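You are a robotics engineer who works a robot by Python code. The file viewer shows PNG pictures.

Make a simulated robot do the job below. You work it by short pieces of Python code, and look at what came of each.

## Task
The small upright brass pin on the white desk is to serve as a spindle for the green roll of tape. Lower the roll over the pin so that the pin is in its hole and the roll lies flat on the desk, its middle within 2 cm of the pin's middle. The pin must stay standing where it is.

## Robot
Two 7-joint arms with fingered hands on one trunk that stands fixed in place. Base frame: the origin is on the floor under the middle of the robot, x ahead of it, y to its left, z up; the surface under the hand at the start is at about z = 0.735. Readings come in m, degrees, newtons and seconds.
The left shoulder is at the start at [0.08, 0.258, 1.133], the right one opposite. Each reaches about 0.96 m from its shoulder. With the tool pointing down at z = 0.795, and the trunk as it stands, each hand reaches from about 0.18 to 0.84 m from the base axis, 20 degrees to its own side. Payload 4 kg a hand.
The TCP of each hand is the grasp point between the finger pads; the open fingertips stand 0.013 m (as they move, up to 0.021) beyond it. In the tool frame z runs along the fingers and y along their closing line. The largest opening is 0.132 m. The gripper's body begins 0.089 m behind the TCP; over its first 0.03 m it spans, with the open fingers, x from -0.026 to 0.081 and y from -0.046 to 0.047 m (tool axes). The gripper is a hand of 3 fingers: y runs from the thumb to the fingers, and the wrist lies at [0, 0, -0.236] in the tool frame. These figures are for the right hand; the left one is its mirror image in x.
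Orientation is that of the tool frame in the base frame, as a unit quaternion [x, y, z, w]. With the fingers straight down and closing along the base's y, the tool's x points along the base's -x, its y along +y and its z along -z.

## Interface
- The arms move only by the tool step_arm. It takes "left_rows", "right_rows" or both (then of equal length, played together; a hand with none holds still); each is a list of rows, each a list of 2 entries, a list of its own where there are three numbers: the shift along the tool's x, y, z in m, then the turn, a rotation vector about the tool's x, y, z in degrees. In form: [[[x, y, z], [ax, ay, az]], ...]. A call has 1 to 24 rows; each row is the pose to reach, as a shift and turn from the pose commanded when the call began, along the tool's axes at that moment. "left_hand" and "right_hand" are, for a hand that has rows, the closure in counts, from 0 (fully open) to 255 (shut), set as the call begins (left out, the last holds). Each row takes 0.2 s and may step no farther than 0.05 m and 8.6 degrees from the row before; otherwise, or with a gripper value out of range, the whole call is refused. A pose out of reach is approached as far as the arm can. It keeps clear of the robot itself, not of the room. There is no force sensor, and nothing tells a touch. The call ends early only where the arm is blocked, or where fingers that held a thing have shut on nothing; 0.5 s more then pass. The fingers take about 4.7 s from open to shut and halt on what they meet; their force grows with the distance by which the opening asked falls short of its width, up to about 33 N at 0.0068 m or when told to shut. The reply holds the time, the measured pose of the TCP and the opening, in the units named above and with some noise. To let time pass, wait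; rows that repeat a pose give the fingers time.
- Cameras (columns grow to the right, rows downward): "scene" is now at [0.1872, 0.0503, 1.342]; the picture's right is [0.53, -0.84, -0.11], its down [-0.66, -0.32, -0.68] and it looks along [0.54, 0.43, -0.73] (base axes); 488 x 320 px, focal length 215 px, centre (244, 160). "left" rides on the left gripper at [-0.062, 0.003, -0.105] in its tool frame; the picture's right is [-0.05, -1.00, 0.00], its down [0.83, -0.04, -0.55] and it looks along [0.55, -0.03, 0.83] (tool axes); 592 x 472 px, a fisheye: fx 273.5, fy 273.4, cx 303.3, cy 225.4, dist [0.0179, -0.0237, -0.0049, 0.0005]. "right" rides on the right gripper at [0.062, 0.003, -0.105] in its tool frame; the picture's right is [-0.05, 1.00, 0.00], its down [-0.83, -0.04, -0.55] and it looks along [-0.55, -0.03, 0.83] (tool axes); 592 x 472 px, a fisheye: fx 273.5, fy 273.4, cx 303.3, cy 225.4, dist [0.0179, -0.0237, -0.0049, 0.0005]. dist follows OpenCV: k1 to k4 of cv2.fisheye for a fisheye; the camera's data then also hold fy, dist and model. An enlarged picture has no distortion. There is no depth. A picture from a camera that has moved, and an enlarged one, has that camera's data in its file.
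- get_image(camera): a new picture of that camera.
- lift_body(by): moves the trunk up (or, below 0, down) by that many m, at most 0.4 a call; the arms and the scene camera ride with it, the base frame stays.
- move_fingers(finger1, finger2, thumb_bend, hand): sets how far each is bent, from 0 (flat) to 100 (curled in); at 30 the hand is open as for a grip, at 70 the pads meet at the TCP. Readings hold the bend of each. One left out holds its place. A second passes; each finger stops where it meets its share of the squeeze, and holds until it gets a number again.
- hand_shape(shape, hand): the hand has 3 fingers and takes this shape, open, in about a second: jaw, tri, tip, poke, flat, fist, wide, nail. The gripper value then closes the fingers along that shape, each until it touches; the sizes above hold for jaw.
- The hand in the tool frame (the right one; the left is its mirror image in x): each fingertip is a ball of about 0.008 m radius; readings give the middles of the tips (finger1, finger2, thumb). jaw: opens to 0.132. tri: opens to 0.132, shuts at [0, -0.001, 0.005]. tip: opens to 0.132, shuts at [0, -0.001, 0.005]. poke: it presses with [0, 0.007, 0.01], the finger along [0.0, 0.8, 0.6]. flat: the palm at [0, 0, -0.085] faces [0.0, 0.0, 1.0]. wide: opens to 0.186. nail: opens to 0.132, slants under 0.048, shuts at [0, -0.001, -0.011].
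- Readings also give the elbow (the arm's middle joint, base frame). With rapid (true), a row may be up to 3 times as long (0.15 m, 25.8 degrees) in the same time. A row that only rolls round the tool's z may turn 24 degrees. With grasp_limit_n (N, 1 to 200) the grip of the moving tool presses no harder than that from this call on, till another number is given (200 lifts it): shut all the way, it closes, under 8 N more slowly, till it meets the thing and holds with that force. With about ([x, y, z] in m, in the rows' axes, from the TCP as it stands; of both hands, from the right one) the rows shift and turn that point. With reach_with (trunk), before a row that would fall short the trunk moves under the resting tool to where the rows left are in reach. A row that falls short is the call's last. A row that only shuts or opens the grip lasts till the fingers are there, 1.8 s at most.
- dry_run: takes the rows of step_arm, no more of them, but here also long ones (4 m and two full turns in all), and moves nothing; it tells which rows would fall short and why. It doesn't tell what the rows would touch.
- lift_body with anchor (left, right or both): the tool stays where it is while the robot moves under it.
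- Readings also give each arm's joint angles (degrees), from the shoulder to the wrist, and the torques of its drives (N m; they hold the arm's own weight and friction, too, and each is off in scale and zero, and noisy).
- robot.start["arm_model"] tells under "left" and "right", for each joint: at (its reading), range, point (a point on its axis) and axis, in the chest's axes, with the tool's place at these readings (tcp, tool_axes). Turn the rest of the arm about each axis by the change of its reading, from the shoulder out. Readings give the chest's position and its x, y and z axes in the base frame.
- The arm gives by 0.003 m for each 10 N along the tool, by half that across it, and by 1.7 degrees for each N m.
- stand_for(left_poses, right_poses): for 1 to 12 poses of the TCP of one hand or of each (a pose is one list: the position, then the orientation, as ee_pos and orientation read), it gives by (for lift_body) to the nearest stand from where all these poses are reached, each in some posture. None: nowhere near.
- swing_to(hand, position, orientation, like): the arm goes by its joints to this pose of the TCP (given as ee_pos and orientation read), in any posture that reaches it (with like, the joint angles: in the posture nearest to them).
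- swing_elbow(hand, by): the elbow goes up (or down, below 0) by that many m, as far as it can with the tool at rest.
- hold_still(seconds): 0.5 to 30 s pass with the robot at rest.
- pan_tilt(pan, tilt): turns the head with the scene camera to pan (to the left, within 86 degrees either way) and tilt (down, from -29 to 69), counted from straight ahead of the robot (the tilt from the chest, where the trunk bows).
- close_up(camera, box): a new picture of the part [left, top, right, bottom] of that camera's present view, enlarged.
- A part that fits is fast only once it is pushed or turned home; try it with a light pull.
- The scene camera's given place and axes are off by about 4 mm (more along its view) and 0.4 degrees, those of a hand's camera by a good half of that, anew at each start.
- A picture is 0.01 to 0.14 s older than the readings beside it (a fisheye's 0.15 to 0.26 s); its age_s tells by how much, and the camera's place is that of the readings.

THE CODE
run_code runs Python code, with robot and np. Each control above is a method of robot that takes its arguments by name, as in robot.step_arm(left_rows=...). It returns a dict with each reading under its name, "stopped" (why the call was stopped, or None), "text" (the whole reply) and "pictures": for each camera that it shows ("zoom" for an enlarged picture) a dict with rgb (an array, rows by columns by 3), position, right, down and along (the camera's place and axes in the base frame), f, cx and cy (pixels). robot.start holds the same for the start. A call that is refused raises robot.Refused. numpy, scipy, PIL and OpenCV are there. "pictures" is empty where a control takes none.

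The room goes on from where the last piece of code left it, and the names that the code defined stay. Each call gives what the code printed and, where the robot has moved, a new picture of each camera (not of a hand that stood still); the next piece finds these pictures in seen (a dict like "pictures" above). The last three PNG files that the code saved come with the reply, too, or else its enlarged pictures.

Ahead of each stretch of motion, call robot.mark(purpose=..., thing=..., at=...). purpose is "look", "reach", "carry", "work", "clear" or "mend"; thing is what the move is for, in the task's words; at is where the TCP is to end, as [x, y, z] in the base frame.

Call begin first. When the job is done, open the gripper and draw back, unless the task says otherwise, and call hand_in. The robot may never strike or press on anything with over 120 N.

Request:
begin()

```text
The code runs in /workdir/runs/start0.
time_s: 0.0
left_ee_pos: [0.3896, 0.4328, 1.0263]
left_orientation: [0.0, 1.0, 0.0, -0.001]
left_gripper_width: 0.1318
left_shape: jaw
left_bend: [30.0, 30.0, 30.0]
left_fingertips: [[-0.0126, 0.0732, 0.005], [0.0122, 0.0736, 0.0045], [-0.0001, -0.0747, 0.0035]]
left_joint angles: [-6.2, 81.7, 43.7, 117.4, -85.5, 115.8, -66.0]
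left_joint torques: [7.45, 13.3, 7.98, -0.74, 0.81, 0.04, 0.06]
left_elbow: [0.0935, 0.5963, 1.1009]
right_ee_pos: [0.6323, -0.0007, 1.0234]
right_orientation: [-0.001, 1.0, -0.001, 0.0]
right_gripper_width: 0.1319
right_shape: jaw
right_bend: [30.0, 30.0, 30.0]
right_fingertips: [[0.0125, 0.0747, 0.0049], [-0.0117, 0.0737, 0.005], [0.0003, -0.0754, 0.0039]]
right_joint angles: [95.6, 9.7, -62.2, 83.6, 79.4, -115.4, -20.2]
right_joint torques: [24.46, -0.03, 7.1, 0.74, -0.79, -0.04, 0.23]
right_elbow: [0.4172, -0.2879, 1.1104]
trunk travel left (down, up): [-0.173, 0.288]
chest position: [0.046, 0.0016, 1.1393]
chest axes: [[0.9765, 0.0, -0.2156], [-0.0004, 1.0, -0.002], [0.2156, 0.002, 0.9765]]
head pan, tilt: [32.6, 36.3]
at 0 s; pictures: scene, right, left
```

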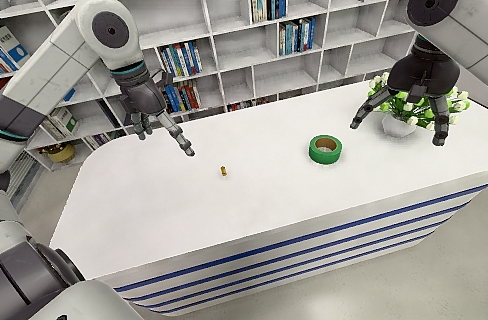

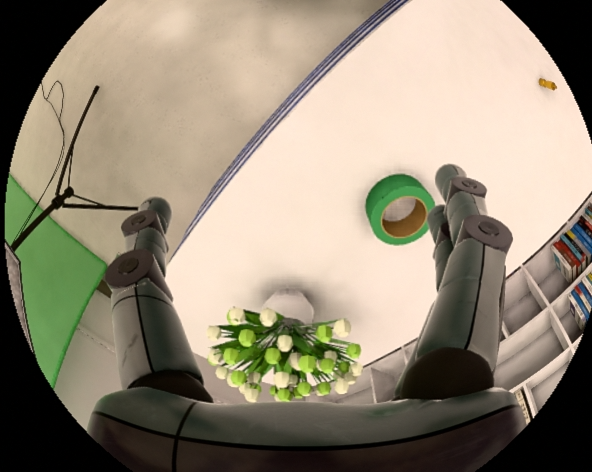

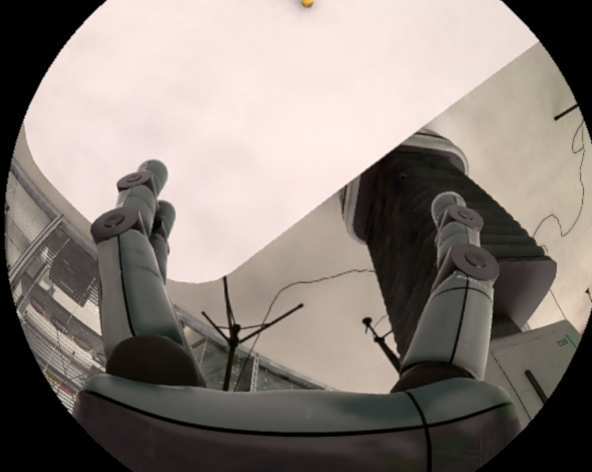

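```python
from PIL import Image
import cv2
s=robot.start
print(s.keys())
for k,p in s['pictures'].items():
    print(k,{a:(b if a!='rgb' else b.shape) for a,b in p.items()})
print(s['arm_model'])
z1=robot.close_up(camera='scene',box=[295,125,355,175])['pictures']['zoom']
z2=robot.close_up(camera='scene',box=[198,150,250,190])['pictures']['zoom']
for z in (z1,z2): print({a:(b if a!='rgb' else b.shape) for a,b in z.items()})
Image.fromarray(z1['rgb']).save('z1.png');Image.fromarray(z2['rgb']).save('z2.png')
Image.fromarray(s['pictures']['scene']['rgb']).resize((1464,960),Image.LANCZOS).save('s.png')
```

```text
dict_keys(['stopped', 'text', 'time_s', 'left_ee_pos', 'left_orientation', 'left_gripper_width', 'left_shape', 'left_bend', 'left_fingertips', 'left_joint angles', 'left_joint torques', 'left_elbow', 'right_ee_pos', 'right_orientation', 'right_gripper_width', 'right_shape', 'right_bend', 'right_fingertips', 'right_joint angles', 'right_joint torques', 'right_elbow', 'trunk travel left (down, up)', 'chest position', 'chest axes', 'head pan, tilt', 'pictures', 'arm_model'])
scene {'position': array([0.1872, 0.0503, 1.342 ]), 'right': array([ 0.5264, -0.8425, -0.1145]), 'down': array([-0.6605, -0.3204, -0.679 ]), 'along': array([ 0.5354,  0.4331, -0.7251]), 'f': 215.2, 'cx': 244.0, 'cy': 160.0, 'age_s': 0.028, 'rgb': (320, 488, 3)}
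right {'position': array([0.5681, 0.0038, 1.1296]), 'right': array([ 0.0505,  0.9987, -0.003 ]), 'down': array([ 0.8311, -0.0403,  0.5547]), 'along': array([ 0.5538, -0.0306, -0.832 ]), 'f': 273.5, 'cx': 303.3, 'cy': 225.4, 'fy': 273.4, 'dist': array([ 0.0179, -0.0237, -0.0049,  0.0005]), 'model': 'fisheye', 'age_s': 0.192, 'rgb': (472, 592, 3)}
left {'position': array([0.4506, 0.4361, 1.1295]), 'right': array([ 5.380e-02, -9.985e-01,  6.000e-04]), 'down': array([-0.83  , -0.0444,  0.556 ]), 'along': array([-0.5551, -0.0303, -0.8312]), 'f': 273.5, 'cx': 303.3, 'cy': 225.4, 'fy': 273.4, 'dist': array([ 0.0179, -0.0237, -0.0049,  0.0005]), 'model': 'fisheye', 'age_s': 0.168, 'rgb': (472, 592, 3)}
{'left': {'at': [-6.17, 81.7, 43.73, 117.38, -85.55, 115.78, -66.0], 'range': [[-66.0, 170.0], [-23.0, 147.0], [-147.0, 147.0], [2.0, 144.0], [-164.0, 164.0], [-115.0, 115.0], [-172.0, 172.0]], 'point': [[0.0349, 0.1824, 0.0005], [0.0349, 0.2559, 0.0006], [0.0333, 0.3568, -0.0138], [0.0545, 0.5952, -0.0284], [0.1499, 0.5806, 0.0483], [0.3033, 0.4281, 0.1951], [0.3154, 0.4283, 0.1415]], 'axis': [[0.0004, -1.0, -0.0019], [0.9947, 0.0006, -0.1031], [0.0153, -0.9898, 0.1417], [0.6139, -0.1026, -0.7827], [-0.7079, 0.3672, -0.6034], [0.3959, 0.9137, 0.0916], [-0.2189, -0.003, 0.9757]], 'slides': [False, False, False, False, False, False, False], 'tcp': [0.3551, 0.4288, -0.0355], 'tool_axes': [[-0.9758, -0.0003, -0.2189], [-0.001, 1.0, 0.0029], [0.2189, 0.003, -0.9757]]}, 'right': {'at': [95.56, 9.66, -62.19, 83.57, 79.37, -115.42, -20.19], 'range': [[-66.0, 170.0], [-23.0, 147.0], [-147.0, 147.0], [2.0, 144.0], [-164.0, 164.0], [-115.0, 115.0], [-172.0, 172.0]], 'point': [[0.035, -0.1869, -0.0002], [0.0351, -0.2604, -0.0004], [0.135, -0.2775, 0.0098], [0.3713, -0.2899, 0.0486], [0.4266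, -0.1973, 0.1082], [0.5393, -0.0053, 0.2454], [0.5513, -0.0052, 0.1917]], 'axis': [[0.0004, -1.0, -0.0019], [0.1011, 0.002, -0.9949], [0.9808, -0.1675, 0.0994], [-0.1671, -0.4617, 0.8711], [0.2092, 0.8468, 0.489], [0.9161, -0.3446, 0.2048], [0.2191, 0.0024, -0.9757]], 'slides': [False, False, False, False, False, False, False], 'tcp': [0.5911, -0.0047, 0.0148], 'tool_axes': [[-0.9757, -0.0005, -0.2191], [-0.001, 1.0, 0.0023], [0.2191, 0.0024, -0.9757]]}}
{'position': array([0.1872, 0.0503, 1.342 ]), 'right': array([ 0.5264, -0.8425, -0.1145]), 'down': array([-0.6605, -0.3204, -0.679 ]), 'along': array([ 0.5354,  0.4331, -0.7251]), 'f': 1377.5, 'cx': -274.4, 'cy': 224.0, 'age_s': 0.028, 'rgb': (320, 488, 3)}
{'position': array([0.1872, 0.0503, 1.342 ]), 'right': array([ 0.5264, -0.8425, -0.1145]), 'down': array([-0.6605, -0.3204, -0.679 ]), 'along': array([ 0.5354,  0.4331, -0.7251]), 'f': 1721.9, 'cx': 404.0, 'cy': 80.0, 'age_s': 0.028, 'rgb': (320, 488, 3)}
at 0 s; pictures: z1.png, z2.png, s.png
```

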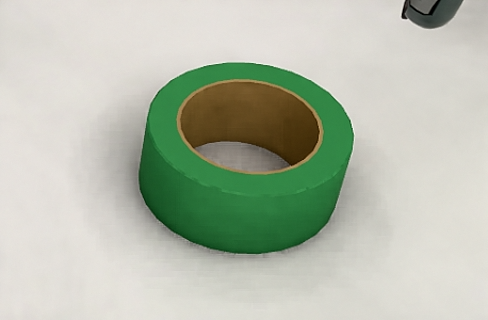

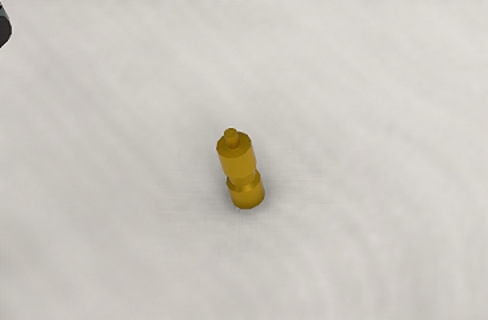

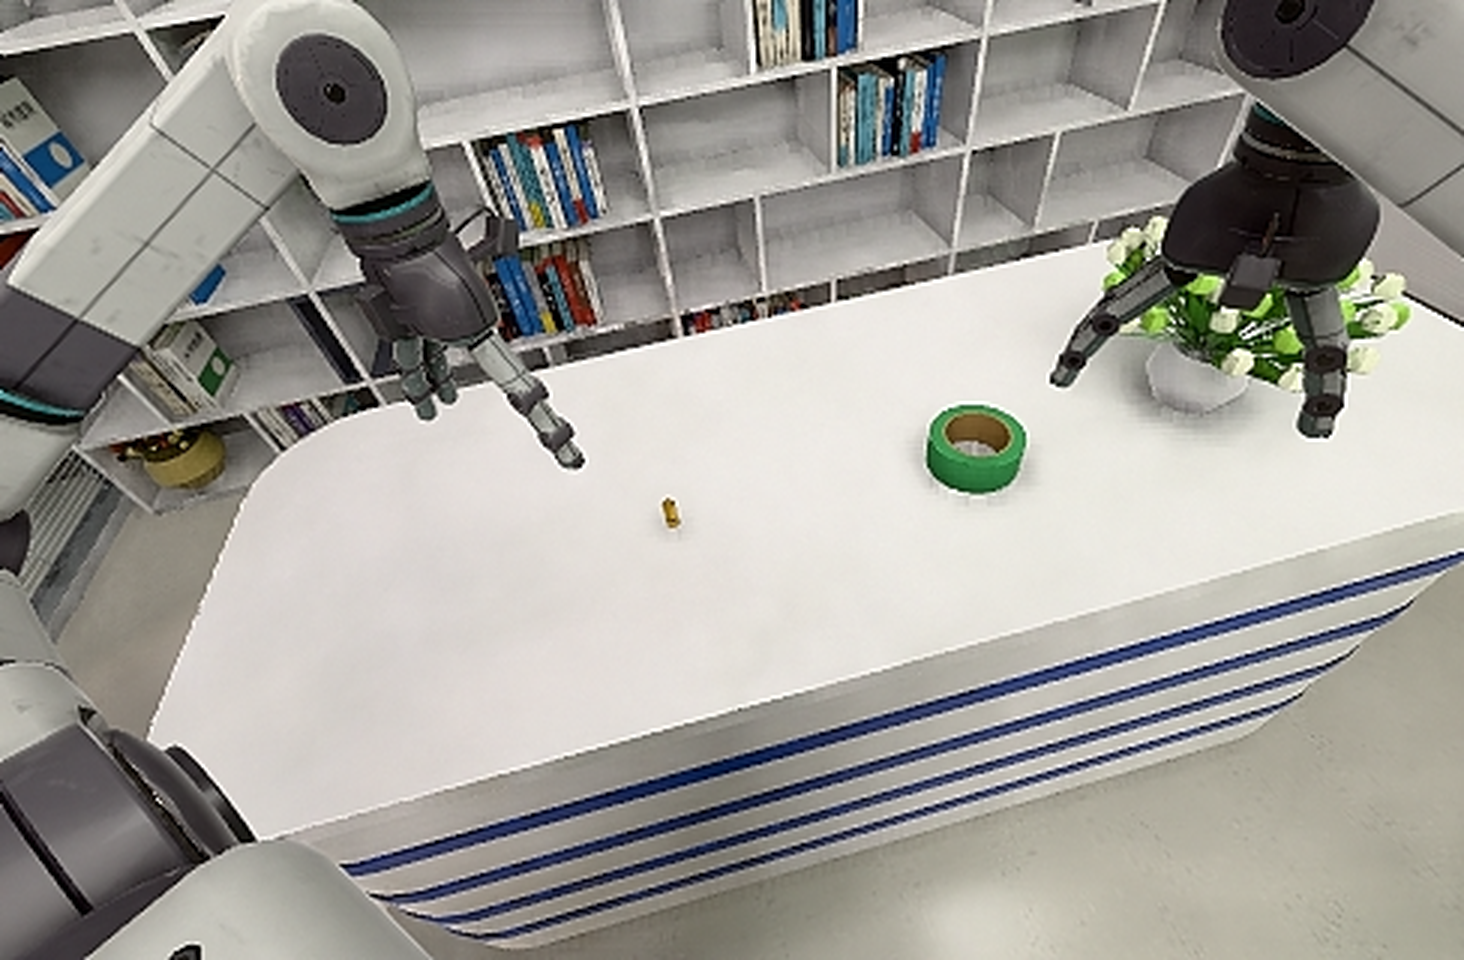

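```python
def ray(p,u,v):
    if p.get('model')=='fisheye':
        K=np.array([[p['f'],0,p['cx']],[0,p['fy'],p['cy']],[0,0,1]])
        x,y=cv2.fisheye.undistortPoints(np.array([[[u,v]]],float),K,np.array(p['dist'],float))[0,0]
    else:
        x,y=(u-p['cx'])/p['f'],(v-p['cy'])/p.get('fy',p['f'])
    d=x*p['right']+y*p['down']+p['along']
    return np.array(p['position']),d/np.linalg.norm(d)
def onz(p,u,v,z):
    o,d=ray(p,u,v);return o+d*(z-o[2])/d[2]
def proj(p,X):
    X=np.atleast_2d(X)-p['position']
    c=np.stack([X@p['right'],X@p['down'],X@p['along']],1)
    if p.get('model')=='fisheye':
        r=np.hypot(c[:,0],c[:,1]);th=np.arctan2(r,c[:,2]);k=p['dist']
        td=th*(1+k[0]*th**2+k[1]*th**4+k[2]*th**6+k[3]*th**8)
        return np.stack([p['cx']+p['f']*td*c[:,0]/r,p['cy']+p['fy']*td*c[:,1]/r],1)
    return np.stack([p['cx']+p['f']*c[:,0]/c[:,2],p['cy']+p.get('fy',p['f'])*c[:,1]/c[:,2]],1)
def tri(rs):
    A=sum(np.eye(3)-np.outer(d,d) for o,d in rs);b=sum((np.eye(3)-np.outer(d,d))@o for o,d in rs)
    X=np.linalg.solve(A,b);return X,[np.linalg.norm(np.cross(X-o,d)) for o,d in rs]
z3=robot.close_up(camera='right',box=[350,160,450,260])['pictures']['zoom']
z4=robot.close_up(camera='right',box=[520,62,575,106])['pictures']['zoom']
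z5=robot.close_up(camera='left',box=[280,0,335,44])['pictures']['zoom']
for i,z in enumerate((z3,z4,z5)):
    print({a:(b if a!='rgb' else b.shape) for a,b in z.items()})
    Image.fromarray(z['rgb']).save(f'z{i+3}.png')
print(onz(z2,247,195,.735),onz(z1,240,190,.735))
```

```text
{'position': array([0.5681, 0.0038, 1.1296]), 'right': array([ 0.0505,  0.9987, -0.003 ]), 'down': array([ 0.8311, -0.0403,  0.5547]), 'along': array([ 0.5538, -0.0306, -0.832 ]), 'f': 1367.9, 'cx': -236.2, 'cy': 384.2, 'age_s': 0.192, 'rgb': (592, 592, 3)}
{'position': array([0.5681, 0.0038, 1.1296]), 'right': array([ 0.0505,  0.9987, -0.003 ]), 'down': array([ 0.8311, -0.0403,  0.5547]), 'along': array([ 0.5538, -0.0306, -0.832 ]), 'f': 388.1, 'cx': -240.4, 'cy': 832.1, 'age_s': 0.192, 'rgb': (592, 592, 3)}
{'position': array([0.4506, 0.4361, 1.1295]), 'right': array([ 5.380e-02, -9.985e-01,  6.000e-04]), 'down': array([-0.83  , -0.0444,  0.556 ]), 'along': array([-0.5551, -0.0303, -0.8312]), 'f': 1906.8, 'cx': 256.8, 'cy': 2076.9, 'age_s': 0.168, 'rgb': (592, 592, 3)}
[0.54124577 0.44046842 0.735     ] [0.79191935 0.15244476 0.735     ]
at 0 s; pictures: z3.png, z4.png, z5.png
```

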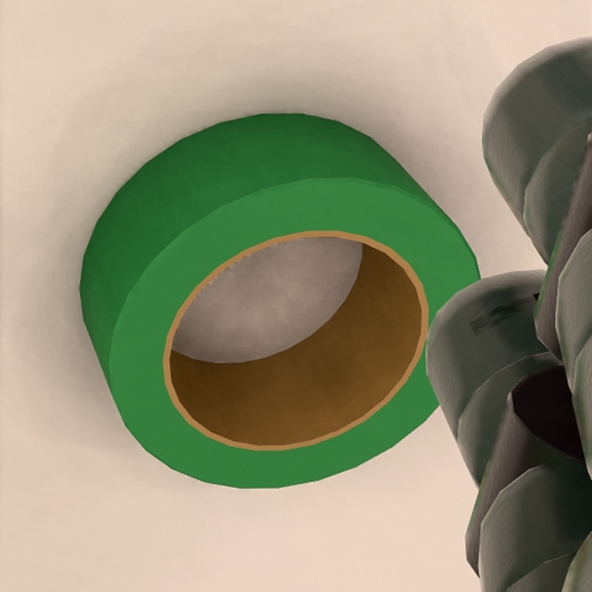

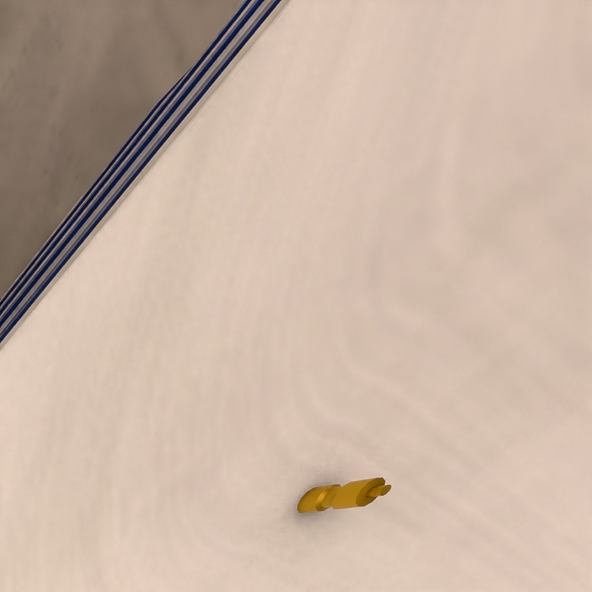

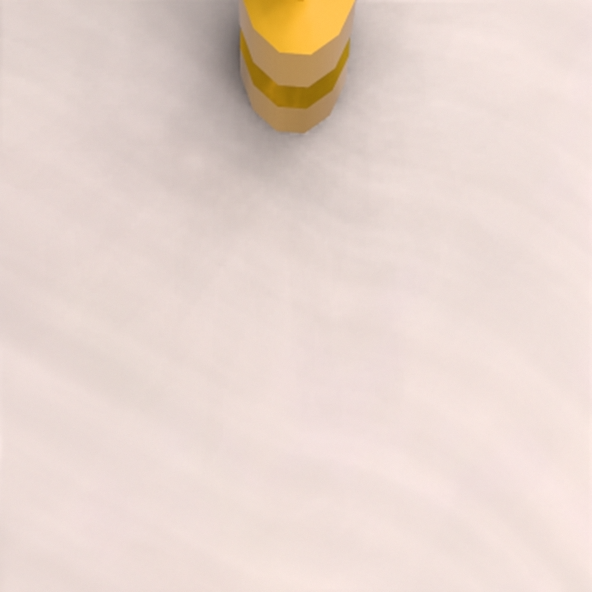

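```python
from scipy.optimize import least_squares
from scipy import ndimage as ni
def rollcont(z):
    a=z['rgb'].astype(int)
    g=(a[...,1]>a[...,0]+18)&(a[...,1]>a[...,2]+10)
    g=ni.binary_opening(g,iterations=1)
    lab,n=ni.label(g);g=lab==(np.argmax(np.bincount(lab.ravel())[1:])+1)
    cs,h=cv2.findContours(g.astype(np.uint8),cv2.RETR_CCOMP,cv2.CHAIN_APPROX_NONE)
    cs=sorted(cs,key=cv2.contourArea,reverse=True)
    return [c[:,0,:].astype(float) for c in cs[:2]],g
for z,nm in((z1,'a'),(z3,'b')):
    cs,g=rollcont(z);im=z['rgb'].copy()
    for c in cs: im[c[:,1].astype(int),c[:,0].astype(int)]=[255,0,0]
    Image.fromarray(im).save(nm+'.png');print([len(c) for c in cs])
print('pin tip',tri([ray(z2,231,132),ray(z4,386,489)]))
print('pin base',tri([ray(z2,247,196),ray(z4,311,500),ray(z5,292,80)]))
print('roll top',tri([ray(z1,250,126),ray(z3,296,341)]))
```

```text
[599, 350]
[1737]
pin tip (array([0.54252444, 0.44029713, 0.77441853]), [np.float64(0.0026699379533677904), np.float64(0.0026699379533677557)])
pin base (array([0.5405922 , 0.4370564 , 0.73324897]), [np.float64(0.003522587071926506), np.float64(0.002578785532512701), np.float64(0.002260794726655625)])
roll top (array([0.79416072, 0.15341729, 0.78110573]), [np.float64(0.0025325863846305157), np.float64(0.0025325863846305113)])
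at 0 s; pictures: a.png, b.png
```

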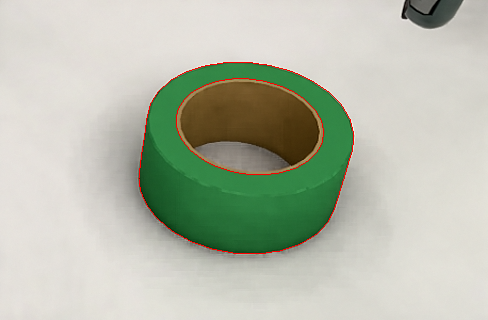

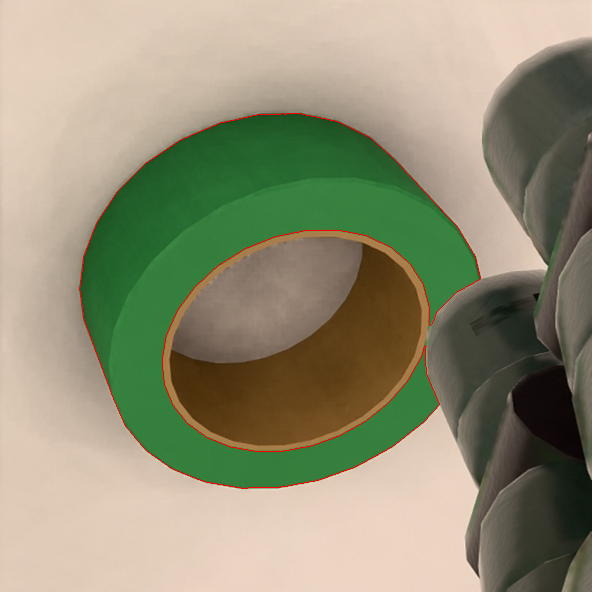

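```python
from scipy.spatial.transform import Rotation as R, Slerp
th=np.linspace(0,2*np.pi,180,endpoint=False)
def circ(x,y,z,r): return np.stack([x+r*np.cos(th),y+r*np.sin(th),np.full_like(th,z)],1)
def sd(poly,pts):
    h=cv2.convexHull(poly.astype(np.float32),returnPoints=False)[:,0];P=poly[h]
    e=np.roll(P,-1,0)-P;n=np.stack([e[:,1],-e[:,0]],1);n/=np.linalg.norm(n,axis=1)[:,None]
    if ((P.mean(0)-P)*n).sum(1).mean()>0:n=-n
    return (pts@n.T-(P*n).sum(1)).max(1)
c1,_=rollcont(z1);c3,_=rollcont(z3);c3=c3[0]
c3=c3[~((c3[:,0]>422)&(c3[:,1]>270)&(c3[:,1]<420))]
d=sd(c3,c3);o3=c3[d>-5];i3=c3[d<-15]
def res(q,z,o,i):
    x,y,z0,h,ro,ri=q
    return np.r_[sd(proj(z,np.r_[circ(x,y,z0,ro),circ(x,y,z0+h,ro)]),o),sd(proj(z,circ(x,y,z0+h,ri)),i)]
for z,o,i in((z1,c1[0],c1[1]),(z3,o3,i3)):
    f=least_squares(lambda q:res([q[0],q[1],.735,*q[2:]],z,o,i),[.79,.15,.045,.055,.04],x_scale=.01);print(f.x.round(4),np.std(f.fun))
f=least_squares(lambda q:np.r_[res(q,z1,*c1),res(q,z3,o3,i3)*.5],[.79,.15,.735,.045,.055,.04],x_scale=.01);print(f.x.round(4),np.std(f.fun))
sc=s['pictures']['scene']
for nm,uv in dict(vase=(399,127),e1=(86,280),e2=(487,171),e3=(50,245),e4=(100,146),e5=(365,82)).items(): print(nm,onz(sc,*uv,.735).round(3))
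```

```text
[0.7958 0.1563 0.0472 0.0549 0.0393] 0.4678873732846881
[0.7932 0.1501 0.0471 0.0543 0.0389] 0.8431009099097782
[0.7967 0.154  0.7322 0.0465 0.0554 0.0396] 3.355033051391991
vase [ 1.064 -0.057  0.735]
e1 [0.057 0.57  0.735]
e2 [ 0.935 -0.315  0.735]
e3 [0.051 0.777 0.735]
e4 [0.414 1.073 0.735]
e5 [1.383 0.135 0.735]
at 0 s; pictures: none, as the robot has not moved
```

```python
ROLL=np.array([.794,.152]);PIN=np.array([.541,.438])
R0=R.from_quat([0,1,0,0])
def ori(yaw,tilt=0): return R.from_euler('z',yaw,degrees=True)*R.from_euler('y',-tilt,degrees=True)*R0
p0=np.array(s['left_ee_pos']);r0=R.from_quat(s['left_orientation'])
def row(p0,r0,p,r): return [r0.inv().apply(np.array(p)-p0).tolist(),(r0.inv()*r).as_rotvec(degrees=True).tolist()]
for yaw in (0,-30,-60,30):
  for tilt in (0,10):
    r=ori(yaw,tilt)
    P=[[*ROLL,.86],[*ROLL,.758],[*ROLL,.84],[*PIN,.84],[*PIN,.758]]
    print(yaw,tilt,robot.stand_for(left_poses=[list(map(float,p))+r.as_quat().tolist() for p in P])['text'])
    print('   ',robot.dry_run(left_rows=[row(p0,r0,p,r) for p in P])['text'])
a=robot.close_up(camera='scene',box=[335,45,475,155])['pictures']['zoom']
b=robot.close_up(camera='scene',box=[105,75,215,165])['pictures']['zoom']
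Image.fromarray(a['rgb']).resize((976,640)).save('a.png');Image.fromarray(b['rgb']).resize((976,640)).save('b.png')
```

```text
0 0 by: -0.1
    left hand would fall short: row 1, 2, 3, 4 (row 1: joint 1, 2 at its end (1 is at the shoulder); short by 0.132 m and 0.0 degrees; another posture of the arm reaches the last pose; with reach_with the robot looks for a place from which the rows are in reach)
left fingertips at the last pose, as now bent (base frame): [[0.552, 0.511, 0.754], [0.528, 0.511, 0.754], [0.54, 0.362, 0.755]]
0 10 by: -0.1
    left hand would fall short: row 1, 2, 3, 4 (row 1: joint 1, 2 at its end (1 is at the shoulder); short by 0.105 m and 2.0 degrees; another posture of the arm reaches the last pose; with reach_with the robot looks for a place from which the rows are in reach)
left fingertips at the last pose, as now bent (base frame): [[0.553, 0.511, 0.756], [0.529, 0.511, 0.752], [0.541, 0.362, 0.755]]
-30 0 by: -0.1
    left hand would fall short: row 1, 2, 3, 4 (row 1: joint 1, 2 at its end (1 is at the shoulder); short by 0.132 m and 7.0 degrees; another posture of the arm reaches the last pose; with reach_with the robot looks for a place from which the rows are in reach)
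left fingertips at the last pose, as now bent (base frame): [[0.588, 0.495, 0.754], [0.567, 0.507, 0.754], [0.503, 0.372, 0.755]]
-30 10 by: -0.1
    left hand would fall short: row 1, 2, 3, 4 (row 1: joint 1, 2 at its end (1 is at the shoulder); short by 0.098 m and 6.0 degrees; another posture of the arm reaches the last pose; with reach_with the robot looks for a place from which the rows are in reach)
left fingertips at the last pose, as now bent (base frame): [[0.588, 0.495, 0.756], [0.568, 0.507, 0.752], [0.503, 0.372, 0.755]]
-60 0 by: -0.1
    left hand would fall short: row 1, 2, 3, 4 (row 1: joint 1, 2 at its end (1 is at the shoulder); short by 0.132 m and 15.0 degrees; another posture of the arm reaches the last pose; with reach_with the robot looks for a place from which the rows are in reach)
left fingertips at the last pose, as now bent (base frame): [[0.61, 0.464, 0.754], [0.598, 0.485, 0.754], [0.475, 0.4, 0.755]]
-60 10 by: -0.1
    left hand would fall short: row 1, 2, 3, 4 (row 1: joint 1, 2 at its end (1 is at the shoulder); short by 0.1 m and 12.0 degrees; another posture of the arm reaches the last pose; with reach_with the robot looks for a place from which the rows are in reach)
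left fingertips at the last pose, as now bent (base frame): [[0.611, 0.463, 0.756], [0.599, 0.484, 0.752], [0.476, 0.399, 0.755]]
30 0 by: -0.1
    left hand would fall short: row 1, 2, 3, 4 (row 1: joint 1, 2 at its end (1 is at the shoulder); short by 0.132 m and 7.0 degrees; another posture of the arm reaches the last pose; with reach_with the robot looks for a place from which the rows are in reach)
left fingertips at the last pose, as now bent (base frame): [[0.513, 0.507, 0.754], [0.493, 0.495, 0.754], [0.578, 0.372, 0.755]]
30 10 by: -0.1
    left hand would fall short: row 1, 2, 3, 4 (row 1: joint 1, 2 at its end (1 is at the shoulder); short by 0.117 m and 7.0 degrees; another posture of the arm reaches the last pose; with reach_with the robot looks for a place from which the rows are in reach)
left fingertips at the last pose, as now bent (base frame): [[0.514, 0.508, 0.756], [0.494, 0.496, 0.752], [0.578, 0.373, 0.755]]
at 0 s; pictures: scene, a.png, b.png
```

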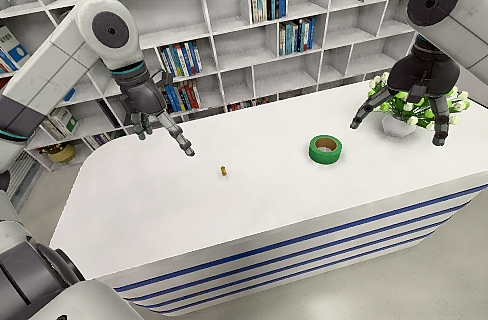

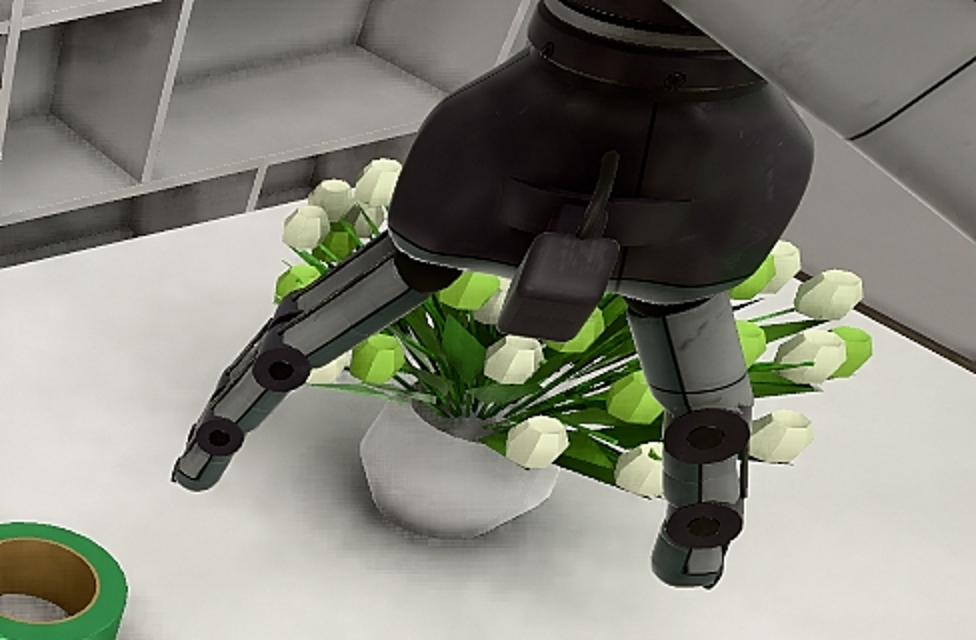

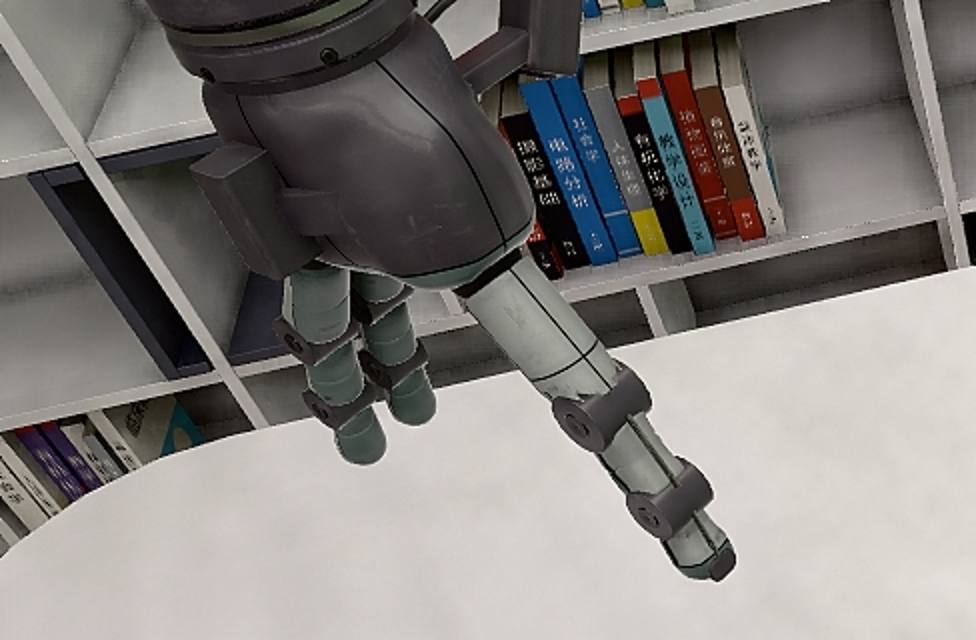

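```python
AM=s['arm_model']
def fk(side,q,st):
    m=AM[side];T=np.eye(4);pts=[]
    for i in range(7):
        ax=np.array(m['axis'][i]);ax/=np.linalg.norm(ax);pt=np.array(m['point'][i])
        pts.append(T[:3,:3]@pt+T[:3,3])
        Ri=R.from_rotvec(ax*np.radians(q[i]-m['at'][i])).as_matrix()
        Ti=np.eye(4);Ti[:3,:3]=Ri;Ti[:3,3]=pt-Ri@pt;T=T@Ti
    C=np.array(st['chest axes']).T;c=np.array(st['chest position'])
    return c+C@(T[:3,:3]@np.array(m['tcp'])+T[:3,3]),C@T[:3,:3]@np.array(m['tool_axes']).T,np.array([c+C@p for p in pts])
P,M,pts=fk('left',s['left_joint angles'],s);print(P,M.round(2),pts.round(3))
def ik(side,p,r,st,q0):
    lo,hi=np.array(AM[side]['range']).T
    def f(q):
        P,M,_=fk(side,q,st)
        return np.r_[(P-p)*100,(R.from_matrix(M)*r.inv()).as_rotvec()*30,(q-q0)*1e-3]
    o=least_squares(f,np.clip(q0,lo+1,hi-1),bounds=(lo,hi));return o.x,np.linalg.norm(o.fun[:3])/100
for tilt in (0,10,15,20,25):
  for z in (.76,.83):
    q,e=ik('left',np.array([*ROLL,z]),ori(0,tilt),s,np.array([80,20,50,50,-80,90,0.]));print(tilt,z,q.round(),round(e,3),robot.stand_for(left_poses=[[*map(float,ROLL),z]+ori(0,tilt).as_quat().tolist()])['text'])
print(robot.stand_for(right_poses=[[*map(float,xy),z]+ori(30).as_quat().tolist() for xy in (ROLL,PIN) for z in (.76,.83)])['text'])
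# finger joints of the right hand in its tool frame
pr=np.array(s['right_ee_pos']);rr=R.from_quat(s['right_orientation'])
for nm,uv,x in (('th1',(705,436),.011),('th2',(704,526),.010),('tht',(686,560),0),('f1',(281,369),.022),('f2',(219,438),.021),('ft',(194,471),.012)):
    o,d=ray(a,uv[0]/2,uv[1]/2);o=rr.inv().apply(o-pr);d=rr.inv().apply(d);print(nm,(o+d*(x-o[0])/d[0]).round(4))
```

```text
[0.38460993 0.43009781 1.02693174] [[-1.  0.  0.]
 [ 0.  1.  0.]
 [-0.  0. -1.]] [[0.08  0.184 1.132]
 [0.08  0.258 1.132]
 [0.075 0.358 1.118]
 [0.093 0.597 1.099]
 [0.203 0.582 1.153]
 [0.384 0.43  1.263]
 [0.384 0.43  1.208]]
0 0.76 [  88.   -2.  -17.    7. -164.   81.  -86.] 0.011 by: -0.1
0 0.83 [  93.   -2.  -16.    7. -164.   87.  -86.] 0.005 by: -0.1
10 0.76 [  76.    6.  -33.   33. -151.   82.  -78.] 0.0 by: -0.1
10 0.83 [  80.    8.  -34.   39. -147.   90.  -76.] 0.0 by: -0.1
15 0.76 [  72.   10.  -36.   43. -149.   81.  -74.] 0.0 by: -0.1
15 0.83 [  76.   12.  -37.   48. -146.   88.  -73.] 0.0 by: -0.1
20 0.76 [  69.   13.  -37.   51. -149.   78.  -71.] 0.0 by: -0.1
20 0.83 [  73.   15.  -38.   55. -146.   85.  -70.] 0.0 by: -0.1
25 0.76 [  66.   16.  -39.   58. -150.   75.  -68.] 0.0 by: -0.1
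25 0.83 [  70.   17.  -39.   62. -147.   82.  -67.] 0.0 by: -0.1
by: None
th1 [ 0.011  -0.0557 -0.0507]
th2 [ 0.01   -0.0694 -0.0189]
tht [ 0.     -0.0737  0.0023]
f1 [ 0.022   0.0604 -0.0523]
f2 [ 0.021   0.072  -0.0195]
ft [0.012  0.0772 0.0036]
at 0 s; pictures: scene
```

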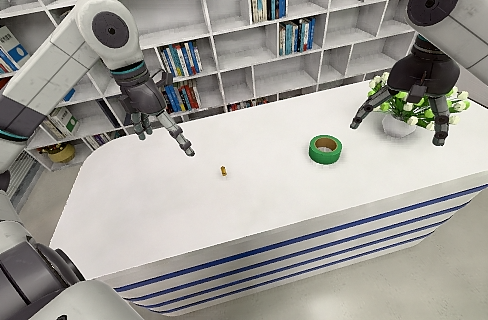

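```python
for x in (.66,.7,.74,.77,.794):
  for y in (.152,.25):
    print(x,y,robot.stand_for(left_poses=[[x,y,.765]+ori(0,0).as_quat().tolist()])['text'])
for yaw,tilt in ((0,0),(0,15),(-30,15)):
    r=ori(yaw,tilt)
    P=[[.45,.40,.93],[.55,.33,.88],[.65,.26,.86],[.72,.21,.85],[.76,.18,.84],[*ROLL,.83],[*ROLL,.765]]
    print(robot.dry_run(left_rows=[row(p0,r0,p,r) for p in P])['text'])
```

```text
0.66 0.152 by: -0.1
0.66 0.25 by: -0.1
0.7 0.152 by: -0.1
0.7 0.25 by: -0.1
0.74 0.152 by: -0.1
0.74 0.25 by: -0.1
0.77 0.152 by: -0.1
0.77 0.25 by: -0.1
0.794 0.152 by: -0.1
0.794 0.25 by: -0.1
left hand would fall short: row 4, 5, 6, 7 (row 4: joint 1, 2 at its end (1 is at the shoulder); short by 0.037 m and 0.0 degrees; the last pose is in reach with the trunk moved by -0.1 m; with reach_with the robot looks for a place from which the rows are in reach)
left fingertips at the last pose, as now bent (base frame): [[0.805, 0.225, 0.761], [0.781, 0.225, 0.761], [0.793, 0.076, 0.762]]
left hand would fall short: row 5, 6, 7 (row 5: joint 1, 2 at its end (1 is at the shoulder); short by 0.042 m and 0.0 degrees; another posture of the arm reaches the last pose; with reach_with the robot looks for a place from which the rows are in reach)
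left fingertips at the last pose, as now bent (base frame): [[0.806, 0.225, 0.765], [0.783, 0.225, 0.758], [0.794, 0.076, 0.763]]
left hand would fall short: row 5, 6, 7 (row 5: joint 1, 2 at its end (1 is at the shoulder); short by 0.031 m and 0.0 degrees; another posture of the arm reaches the last pose; with reach_with the robot looks for a place from which the rows are in reach)
left fingertips at the last pose, as now bent (base frame): [[0.841, 0.209, 0.765], [0.821, 0.221, 0.759], [0.757, 0.086, 0.762]]
at 0 s; pictures: scene
```

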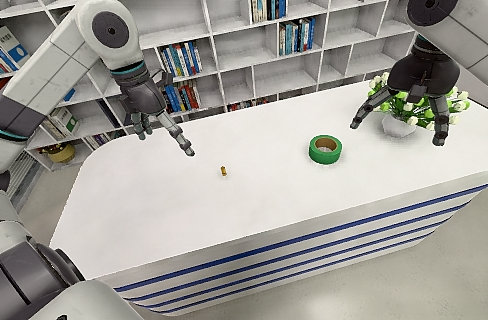

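```python
robot.mark(purpose='reach',thing='green roll of tape',at=[.794,.152,.765])
st=robot.lift_body(by=-0.1);print(st['text'])
for yaw in (-30,0,30):
  q0=np.array([75,20,-30,50,-120,90,-66.])
  for p in ([*ROLL,.86],[*ROLL,.765],[*PIN,.84],[*PIN,.765]):
    q0,e=ik('left',np.array(p),ori(yaw,0),st,q0);print(yaw,np.round(p,3),q0.round(),round(e,3),fk('left',q0,st)[2][3].round(3))
```

```text
time_s: 1.8
left_ee_pos: [0.3889, 0.4323, 0.9279]
left_orientation: [-0.001, 1.0, -0.002, 0.002]
left_gripper_width: 0.1318
left_shape: jaw
left_bend: [30.0, 30.0, 30.0]
left_fingertips: [[-0.0126, 0.0732, 0.005], [0.0122, 0.0736, 0.0045], [-0.0001, -0.0747, 0.0035]]
left_joint angles: [-46.3, 77.7, 96.9, 123.5, -77.6, 115.5, -66.2]
left_joint torques: [4.42, 5.27, 7.25, -2.45, 0.73, -0.01, -0.04]
left_elbow: [0.0921, 0.5958, 0.9999]
right_ee_pos: [0.6304, -0.0008, 0.9282]
right_orientation: [-0.001, 1.0, 0.002, -0.001]
right_gripper_width: 0.1319
right_shape: jaw
right_bend: [30.0, 30.0, 30.0]
right_fingertips: [[0.0125, 0.0747, 0.0049], [-0.0117, 0.0737, 0.005], [0.0003, -0.0754, 0.0039]]
right_joint angles: [108.7, 14.5, -63.6, 95.2, 88.9, -115.5, -10.5]
right_joint torques: [22.36, 0.68, 7.67, -1.11, -0.87, 0.09, 0.21]
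right_elbow: [0.4665, -0.3134, 1.0066]
trunk travel left (down, up): [-0.073, 0.388]
chest position: [0.1, 0.0019, 1.0226]
chest axes: [[0.9264, -0.0007, -0.3766], [0.0, 1.0, -0.0018], [0.3766, 0.0017, 0.9264]]
head pan, tilt: [32.6, 36.3]
-30 [0.794 0.152 0.86 ] [ 104.   12.  -45.   41. -130.  110. -101.] 0.0 [0.47  0.305 0.986]
-30 [0.794 0.152 0.765] [  95.   13.  -46.   44. -131.  103. -101.] 0.0 [0.461 0.312 0.936]
-30 [0.541 0.438 0.84 ] [  79.   80.  -44.  102.  -92.  104. -101.] 0.0 [0.211 0.589 0.986]
-30 [0.541 0.438 0.765] [  72.   82.  -48.  103.  -94.   94. -101.] 0.0 [0.2   0.591 0.981]
0 [0.794 0.152 0.86 ] [ 103.   11.  -42.   41. -133.  111.  -72.] 0.0 [0.47  0.303 0.982]
0 [0.794 0.152 0.765] [  95.   13.  -44.   44. -133.  104.  -71.] 0.0 [0.461 0.31  0.932]
0 [0.541 0.438 0.84 ] [ 76.  80. -40. 102. -93. 105. -71.] 0.0 [0.212 0.588 0.982]
0 [0.541 0.438 0.765] [ 69.  82. -45. 103. -95.  94. -71.] 0.0 [0.2   0.591 0.978]
30 [0.794 0.152 0.86 ] [ 103.   11.  -40.   42. -135.  112.  -42.] 0.0 [0.47  0.3   0.979]
30 [0.794 0.152 0.765] [  94.   12.  -41.   44. -136.  105.  -42.] 0.0 [0.46  0.307 0.928]
30 [0.541 0.438 0.84 ] [ 72.  79. -36. 102. -94. 106. -41.] 0.0 [0.213 0.587 0.975]
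30 [0.541 0.438 0.765] [ 65.  81. -40. 103. -96.  95. -41.] 0.0 [0.201 0.59  0.972]
at 2 s; pictures: scene, right, left
```

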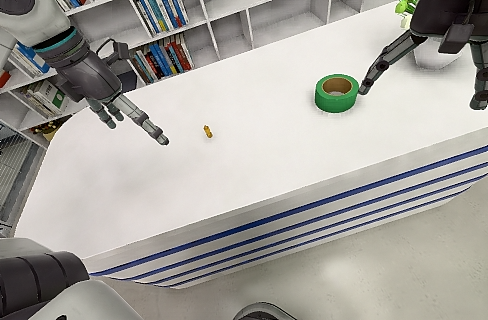

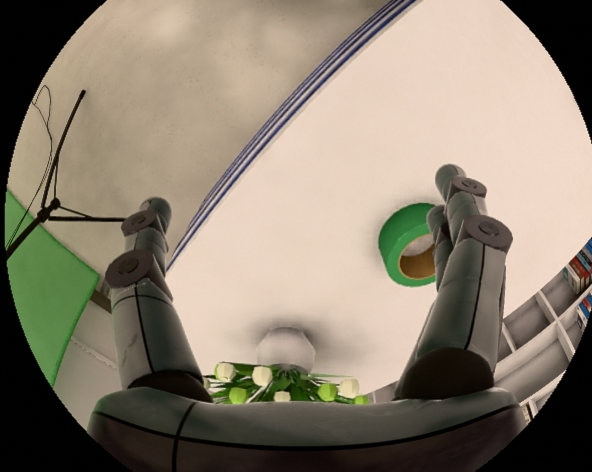

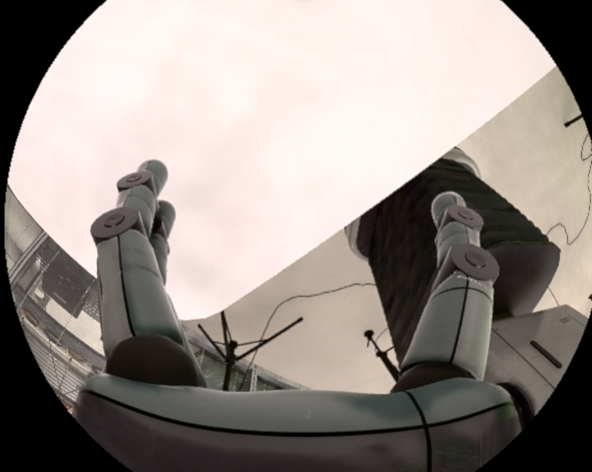

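```python
z6=robot.close_up(camera='scene',box=[182,112,234,152])['pictures']['zoom']
z7=robot.close_up(camera='scene',box=[300,65,375,120])['pictures']['zoom']
Image.fromarray(z6['rgb']).resize((976,640)).save('a.png');Image.fromarray(z7['rgb']).save('b.png')
c7,_=rollcont(z7)
f=least_squares(lambda q:res([q[0],q[1],.735,*q[2:]],z7,*c7),[.79,.15,.045,.055,.04],x_scale=.01,loss='soft_l1');print(f.x.round(4),np.std(f.fun))
qa=np.array(st['left_joint angles'])
qb,e=ik('left',np.array([*ROLL,.85]),ori(0),st,np.array([100,15,-55,45,-120,108,-70.]));print(qb.round(),e)
for t in np.linspace(0,1,11):
    P,M,pts=fk('left',qa+(qb-qa)*t,st);print(round(t,1),P.round(3),M[:,2].round(2),pts[3].round(3))
p0=np.array(st['left_ee_pos']);r0=R.from_quat(st['left_orientation'])
print(robot.dry_run(left_rows=[row(p0,r0,p0+(np.array([*ROLL,.85])-p0)*t,ori(0)) for t in np.linspace(0,1,16)[1:]])['text'])
```

```text
[0.7979 0.1563 0.0475 0.0551 0.0395] 0.5802524835843056
[ 106.   14.  -54.   41. -121.  107.  -70.] 3.389147270080212e-07
0.0 [0.384 0.43  0.93 ] [ 0.01 -0.   -1.  ] [0.092 0.596 0.998]
0.1 [0.4   0.486 0.914] [ 0.06 -0.12 -0.99] [0.072 0.59  0.958]
0.2 [0.417 0.526 0.877] [ 0.12 -0.25 -0.96] [0.07  0.578 0.909]
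0.3 [0.445 0.539 0.824] [ 0.15 -0.4  -0.91] [0.091 0.56  0.858]
0.4 [0.491 0.518 0.769] [ 0.14 -0.53 -0.84] [0.133 0.537 0.814]
0.5 [0.552 0.464 0.728] [ 0.09 -0.62 -0.78] [0.193 0.509 0.787]
0.6 [0.617 0.386 0.711] [ 0.   -0.66 -0.75] [0.264 0.475 0.782]
0.7 [0.675 0.299 0.718] [-0.09 -0.62 -0.78] [0.336 0.438 0.803]
0.8 [0.72  0.222 0.745] [-0.15 -0.49 -0.86] [0.399 0.398 0.849]
0.9 [0.758 0.17  0.787] [-0.12 -0.28 -0.95] [0.445 0.356 0.915]
1.0 [0.794 0.152 0.85 ] [ 0. -0. -1.] [0.469 0.313 0.993]
left hand would fall short: row 13, 14, 15 (row 13: joint 2 at its end (1 is at the shoulder); short by 0.013 m and 0.0 degrees; another posture of the arm reaches the last pose; with reach_with the robot looks for a place from which the rows are in reach)
left fingertips at the last pose, as now bent (base frame): [[0.805, 0.225, 0.842], [0.781, 0.225, 0.842], [0.792, 0.076, 0.842]]
at 2 s; pictures: scene, a.png, b.png
```

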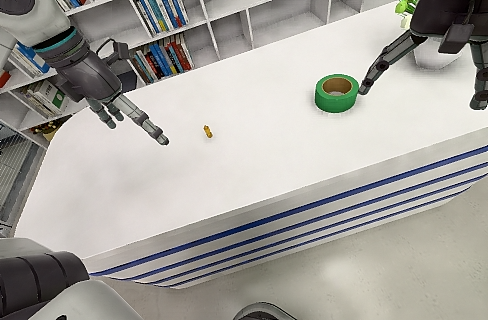

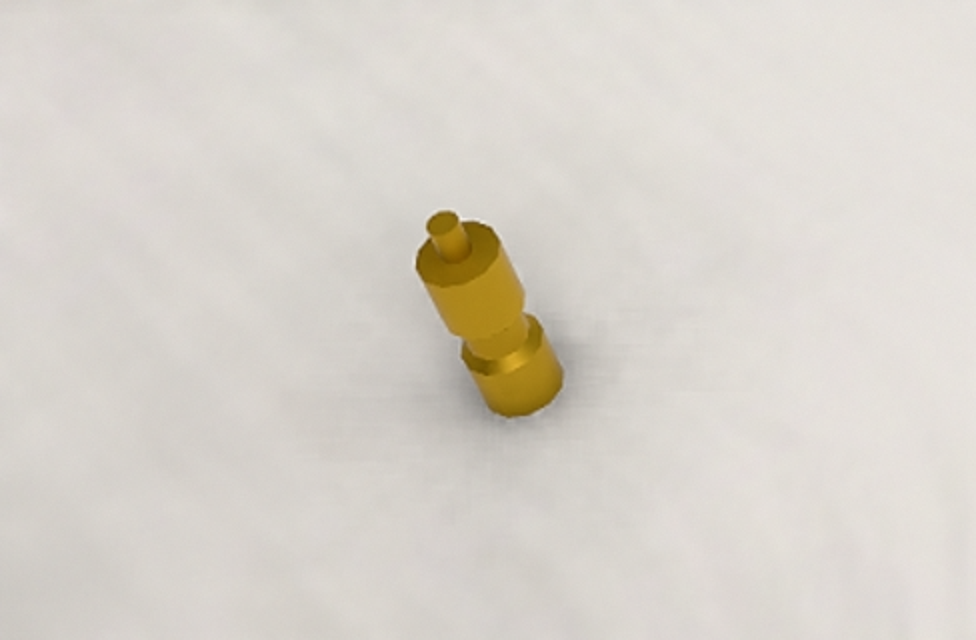

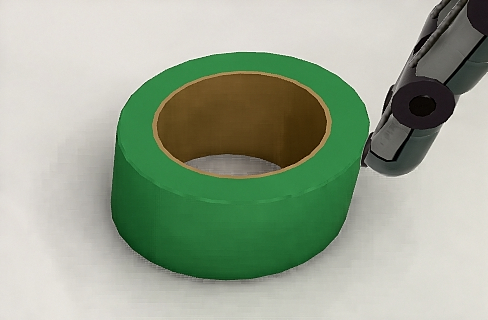

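```python
print('pin base',onz(z6,522/2,383/2,.735),'tip',tri([ray(z6,443/2,223/2),ray(z2,231,132),ray(z4,386,489)]))
def bez(Ps,t):
    Ps=[np.array(p,float) for p in Ps]
    while len(Ps)>1: Ps=[a*(1-t)+b*t for a,b in zip(Ps,Ps[1:])]
    return Ps[0]
G=np.array([*ROLL,.84])
cands={
 'line':[p0,G],
 'down':[p0,[.40,.43,.80],[.6,.25,.85],G],
 'right':[p0,[.42,.25,.84],[.6,.25,.85],G],
 'right2':[p0,[.38,.2,.82],[.6,.3,.85],G],
 'fwd':[p0,[.7,.4,.86],G],
}
for nm,Ps in cands.items():
  for tilt in (0,10,20):
    ts=np.linspace(0,1,21)[1:]
    rows=[row(p0,r0,bez(Ps,t),ori(0,tilt*min(1,3*t))) for t in ts]+[row(p0,r0,[*ROLL,z],ori(0,tilt)) for z in (.8,.765)]
    print(nm,tilt,robot.dry_run(left_rows=rows)['text'].split('\n')[0][:170])
```

```text
pin base [0.54233851 0.44153024 0.735     ] tip (array([0.5426364 , 0.4406262 , 0.77596789]), [np.float64(0.0026613754187108343), np.float64(0.0013726941020221213), np.float64(0.004005462932547016)])
line 0 left hand would fall short: row 17, 18, 19, 20, 21, 22 (row 17: joint 2 at its end (1 is at the shoulder); short by 0.008 m and 0.0 degrees; another posture of the arm re
line 10 left hand would fall short: row 19, 20, 21, 22 (row 19: joint 2 at its end (1 is at the shoulder); short by 0.021 m and 0.0 degrees; another posture of the arm reaches th
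line 20 left hand would fall short: row 20, 21, 22 (row 20: joint 2 at its end (1 is at the shoulder); short by 0.015 m and 0.0 degrees; another posture of the arm reaches the la
down 0 left hand would fall short: row 18, 19, 20, 21, 22 (row 18: joint 2 at its end (1 is at the shoulder); short by 0.013 m and 0.0 degrees; another posture of the arm reache
down 10 left hand would fall short: row 19, 20, 21, 22 (row 19: joint 2 at its end (1 is at the shoulder); short by 0.012 m and 0.0 degrees; another posture of the arm reaches th
down 20 left hand would fall short: row 20, 21, 22 (row 20: joint 2 at its end (1 is at the shoulder); short by 0.015 m and 0.0 degrees; another posture of the arm reaches the la
right 0 left hand would fall short: row 18, 19, 20, 21, 22 (row 18: joint 2 at its end (1 is at the shoulder); short by 0.017 m and 0.0 degrees; another posture of the arm reache
right 10 left hand would fall short: row 19, 20, 21, 22 (row 19: joint 2 at its end (1 is at the shoulder); short by 0.014 m and 0.0 degrees; another posture of the arm reaches th
right 20 left hand would fall short: row 20, 21, 22 (row 20: joint 2 at its end (1 is at the shoulder); short by 0.015 m and 0.0 degrees; another posture of the arm reaches the la
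right2 0 left hand would fall short: row 18, 19, 20, 21, 22 (row 18: joint 2 at its end (1 is at the shoulder); short by 0.009 m and 0.0 degrees; another posture of the arm reache
right2 10 left hand would fall short: row 19, 20, 21, 22 (row 19: joint 2 at its end (1 is at the shoulder); short by 0.009 m and 0.0 degrees; another posture of the arm reaches th
right2 20 left hand would fall short: row 20, 21, 22 (row 20: joint 2 at its end (1 is at the shoulder); short by 0.014 m and 0.0 degrees; another posture of the arm reaches the la
fwd 0 left hand would fall short: row 17, 18, 19, 20, 21, 22 (row 17: joint 2 at its end (1 is at the shoulder); short by 0.017 m and 0.0 degrees; another posture of the arm re
fwd 10 left hand would fall short: row 19, 20, 21, 22 (row 19: joint 2 at its end (1 is at the shoulder); short by 0.025 m and 0.0 degrees; another posture of the arm reaches th
fwd 20 left hand would fall short: row 20, 21, 22 (row 20: joint 2 at its end (1 is at the shoulder); short by 0.017 m and 0.0 degrees; another posture of the arm reaches the la
at 2 s; pictures: scene
```

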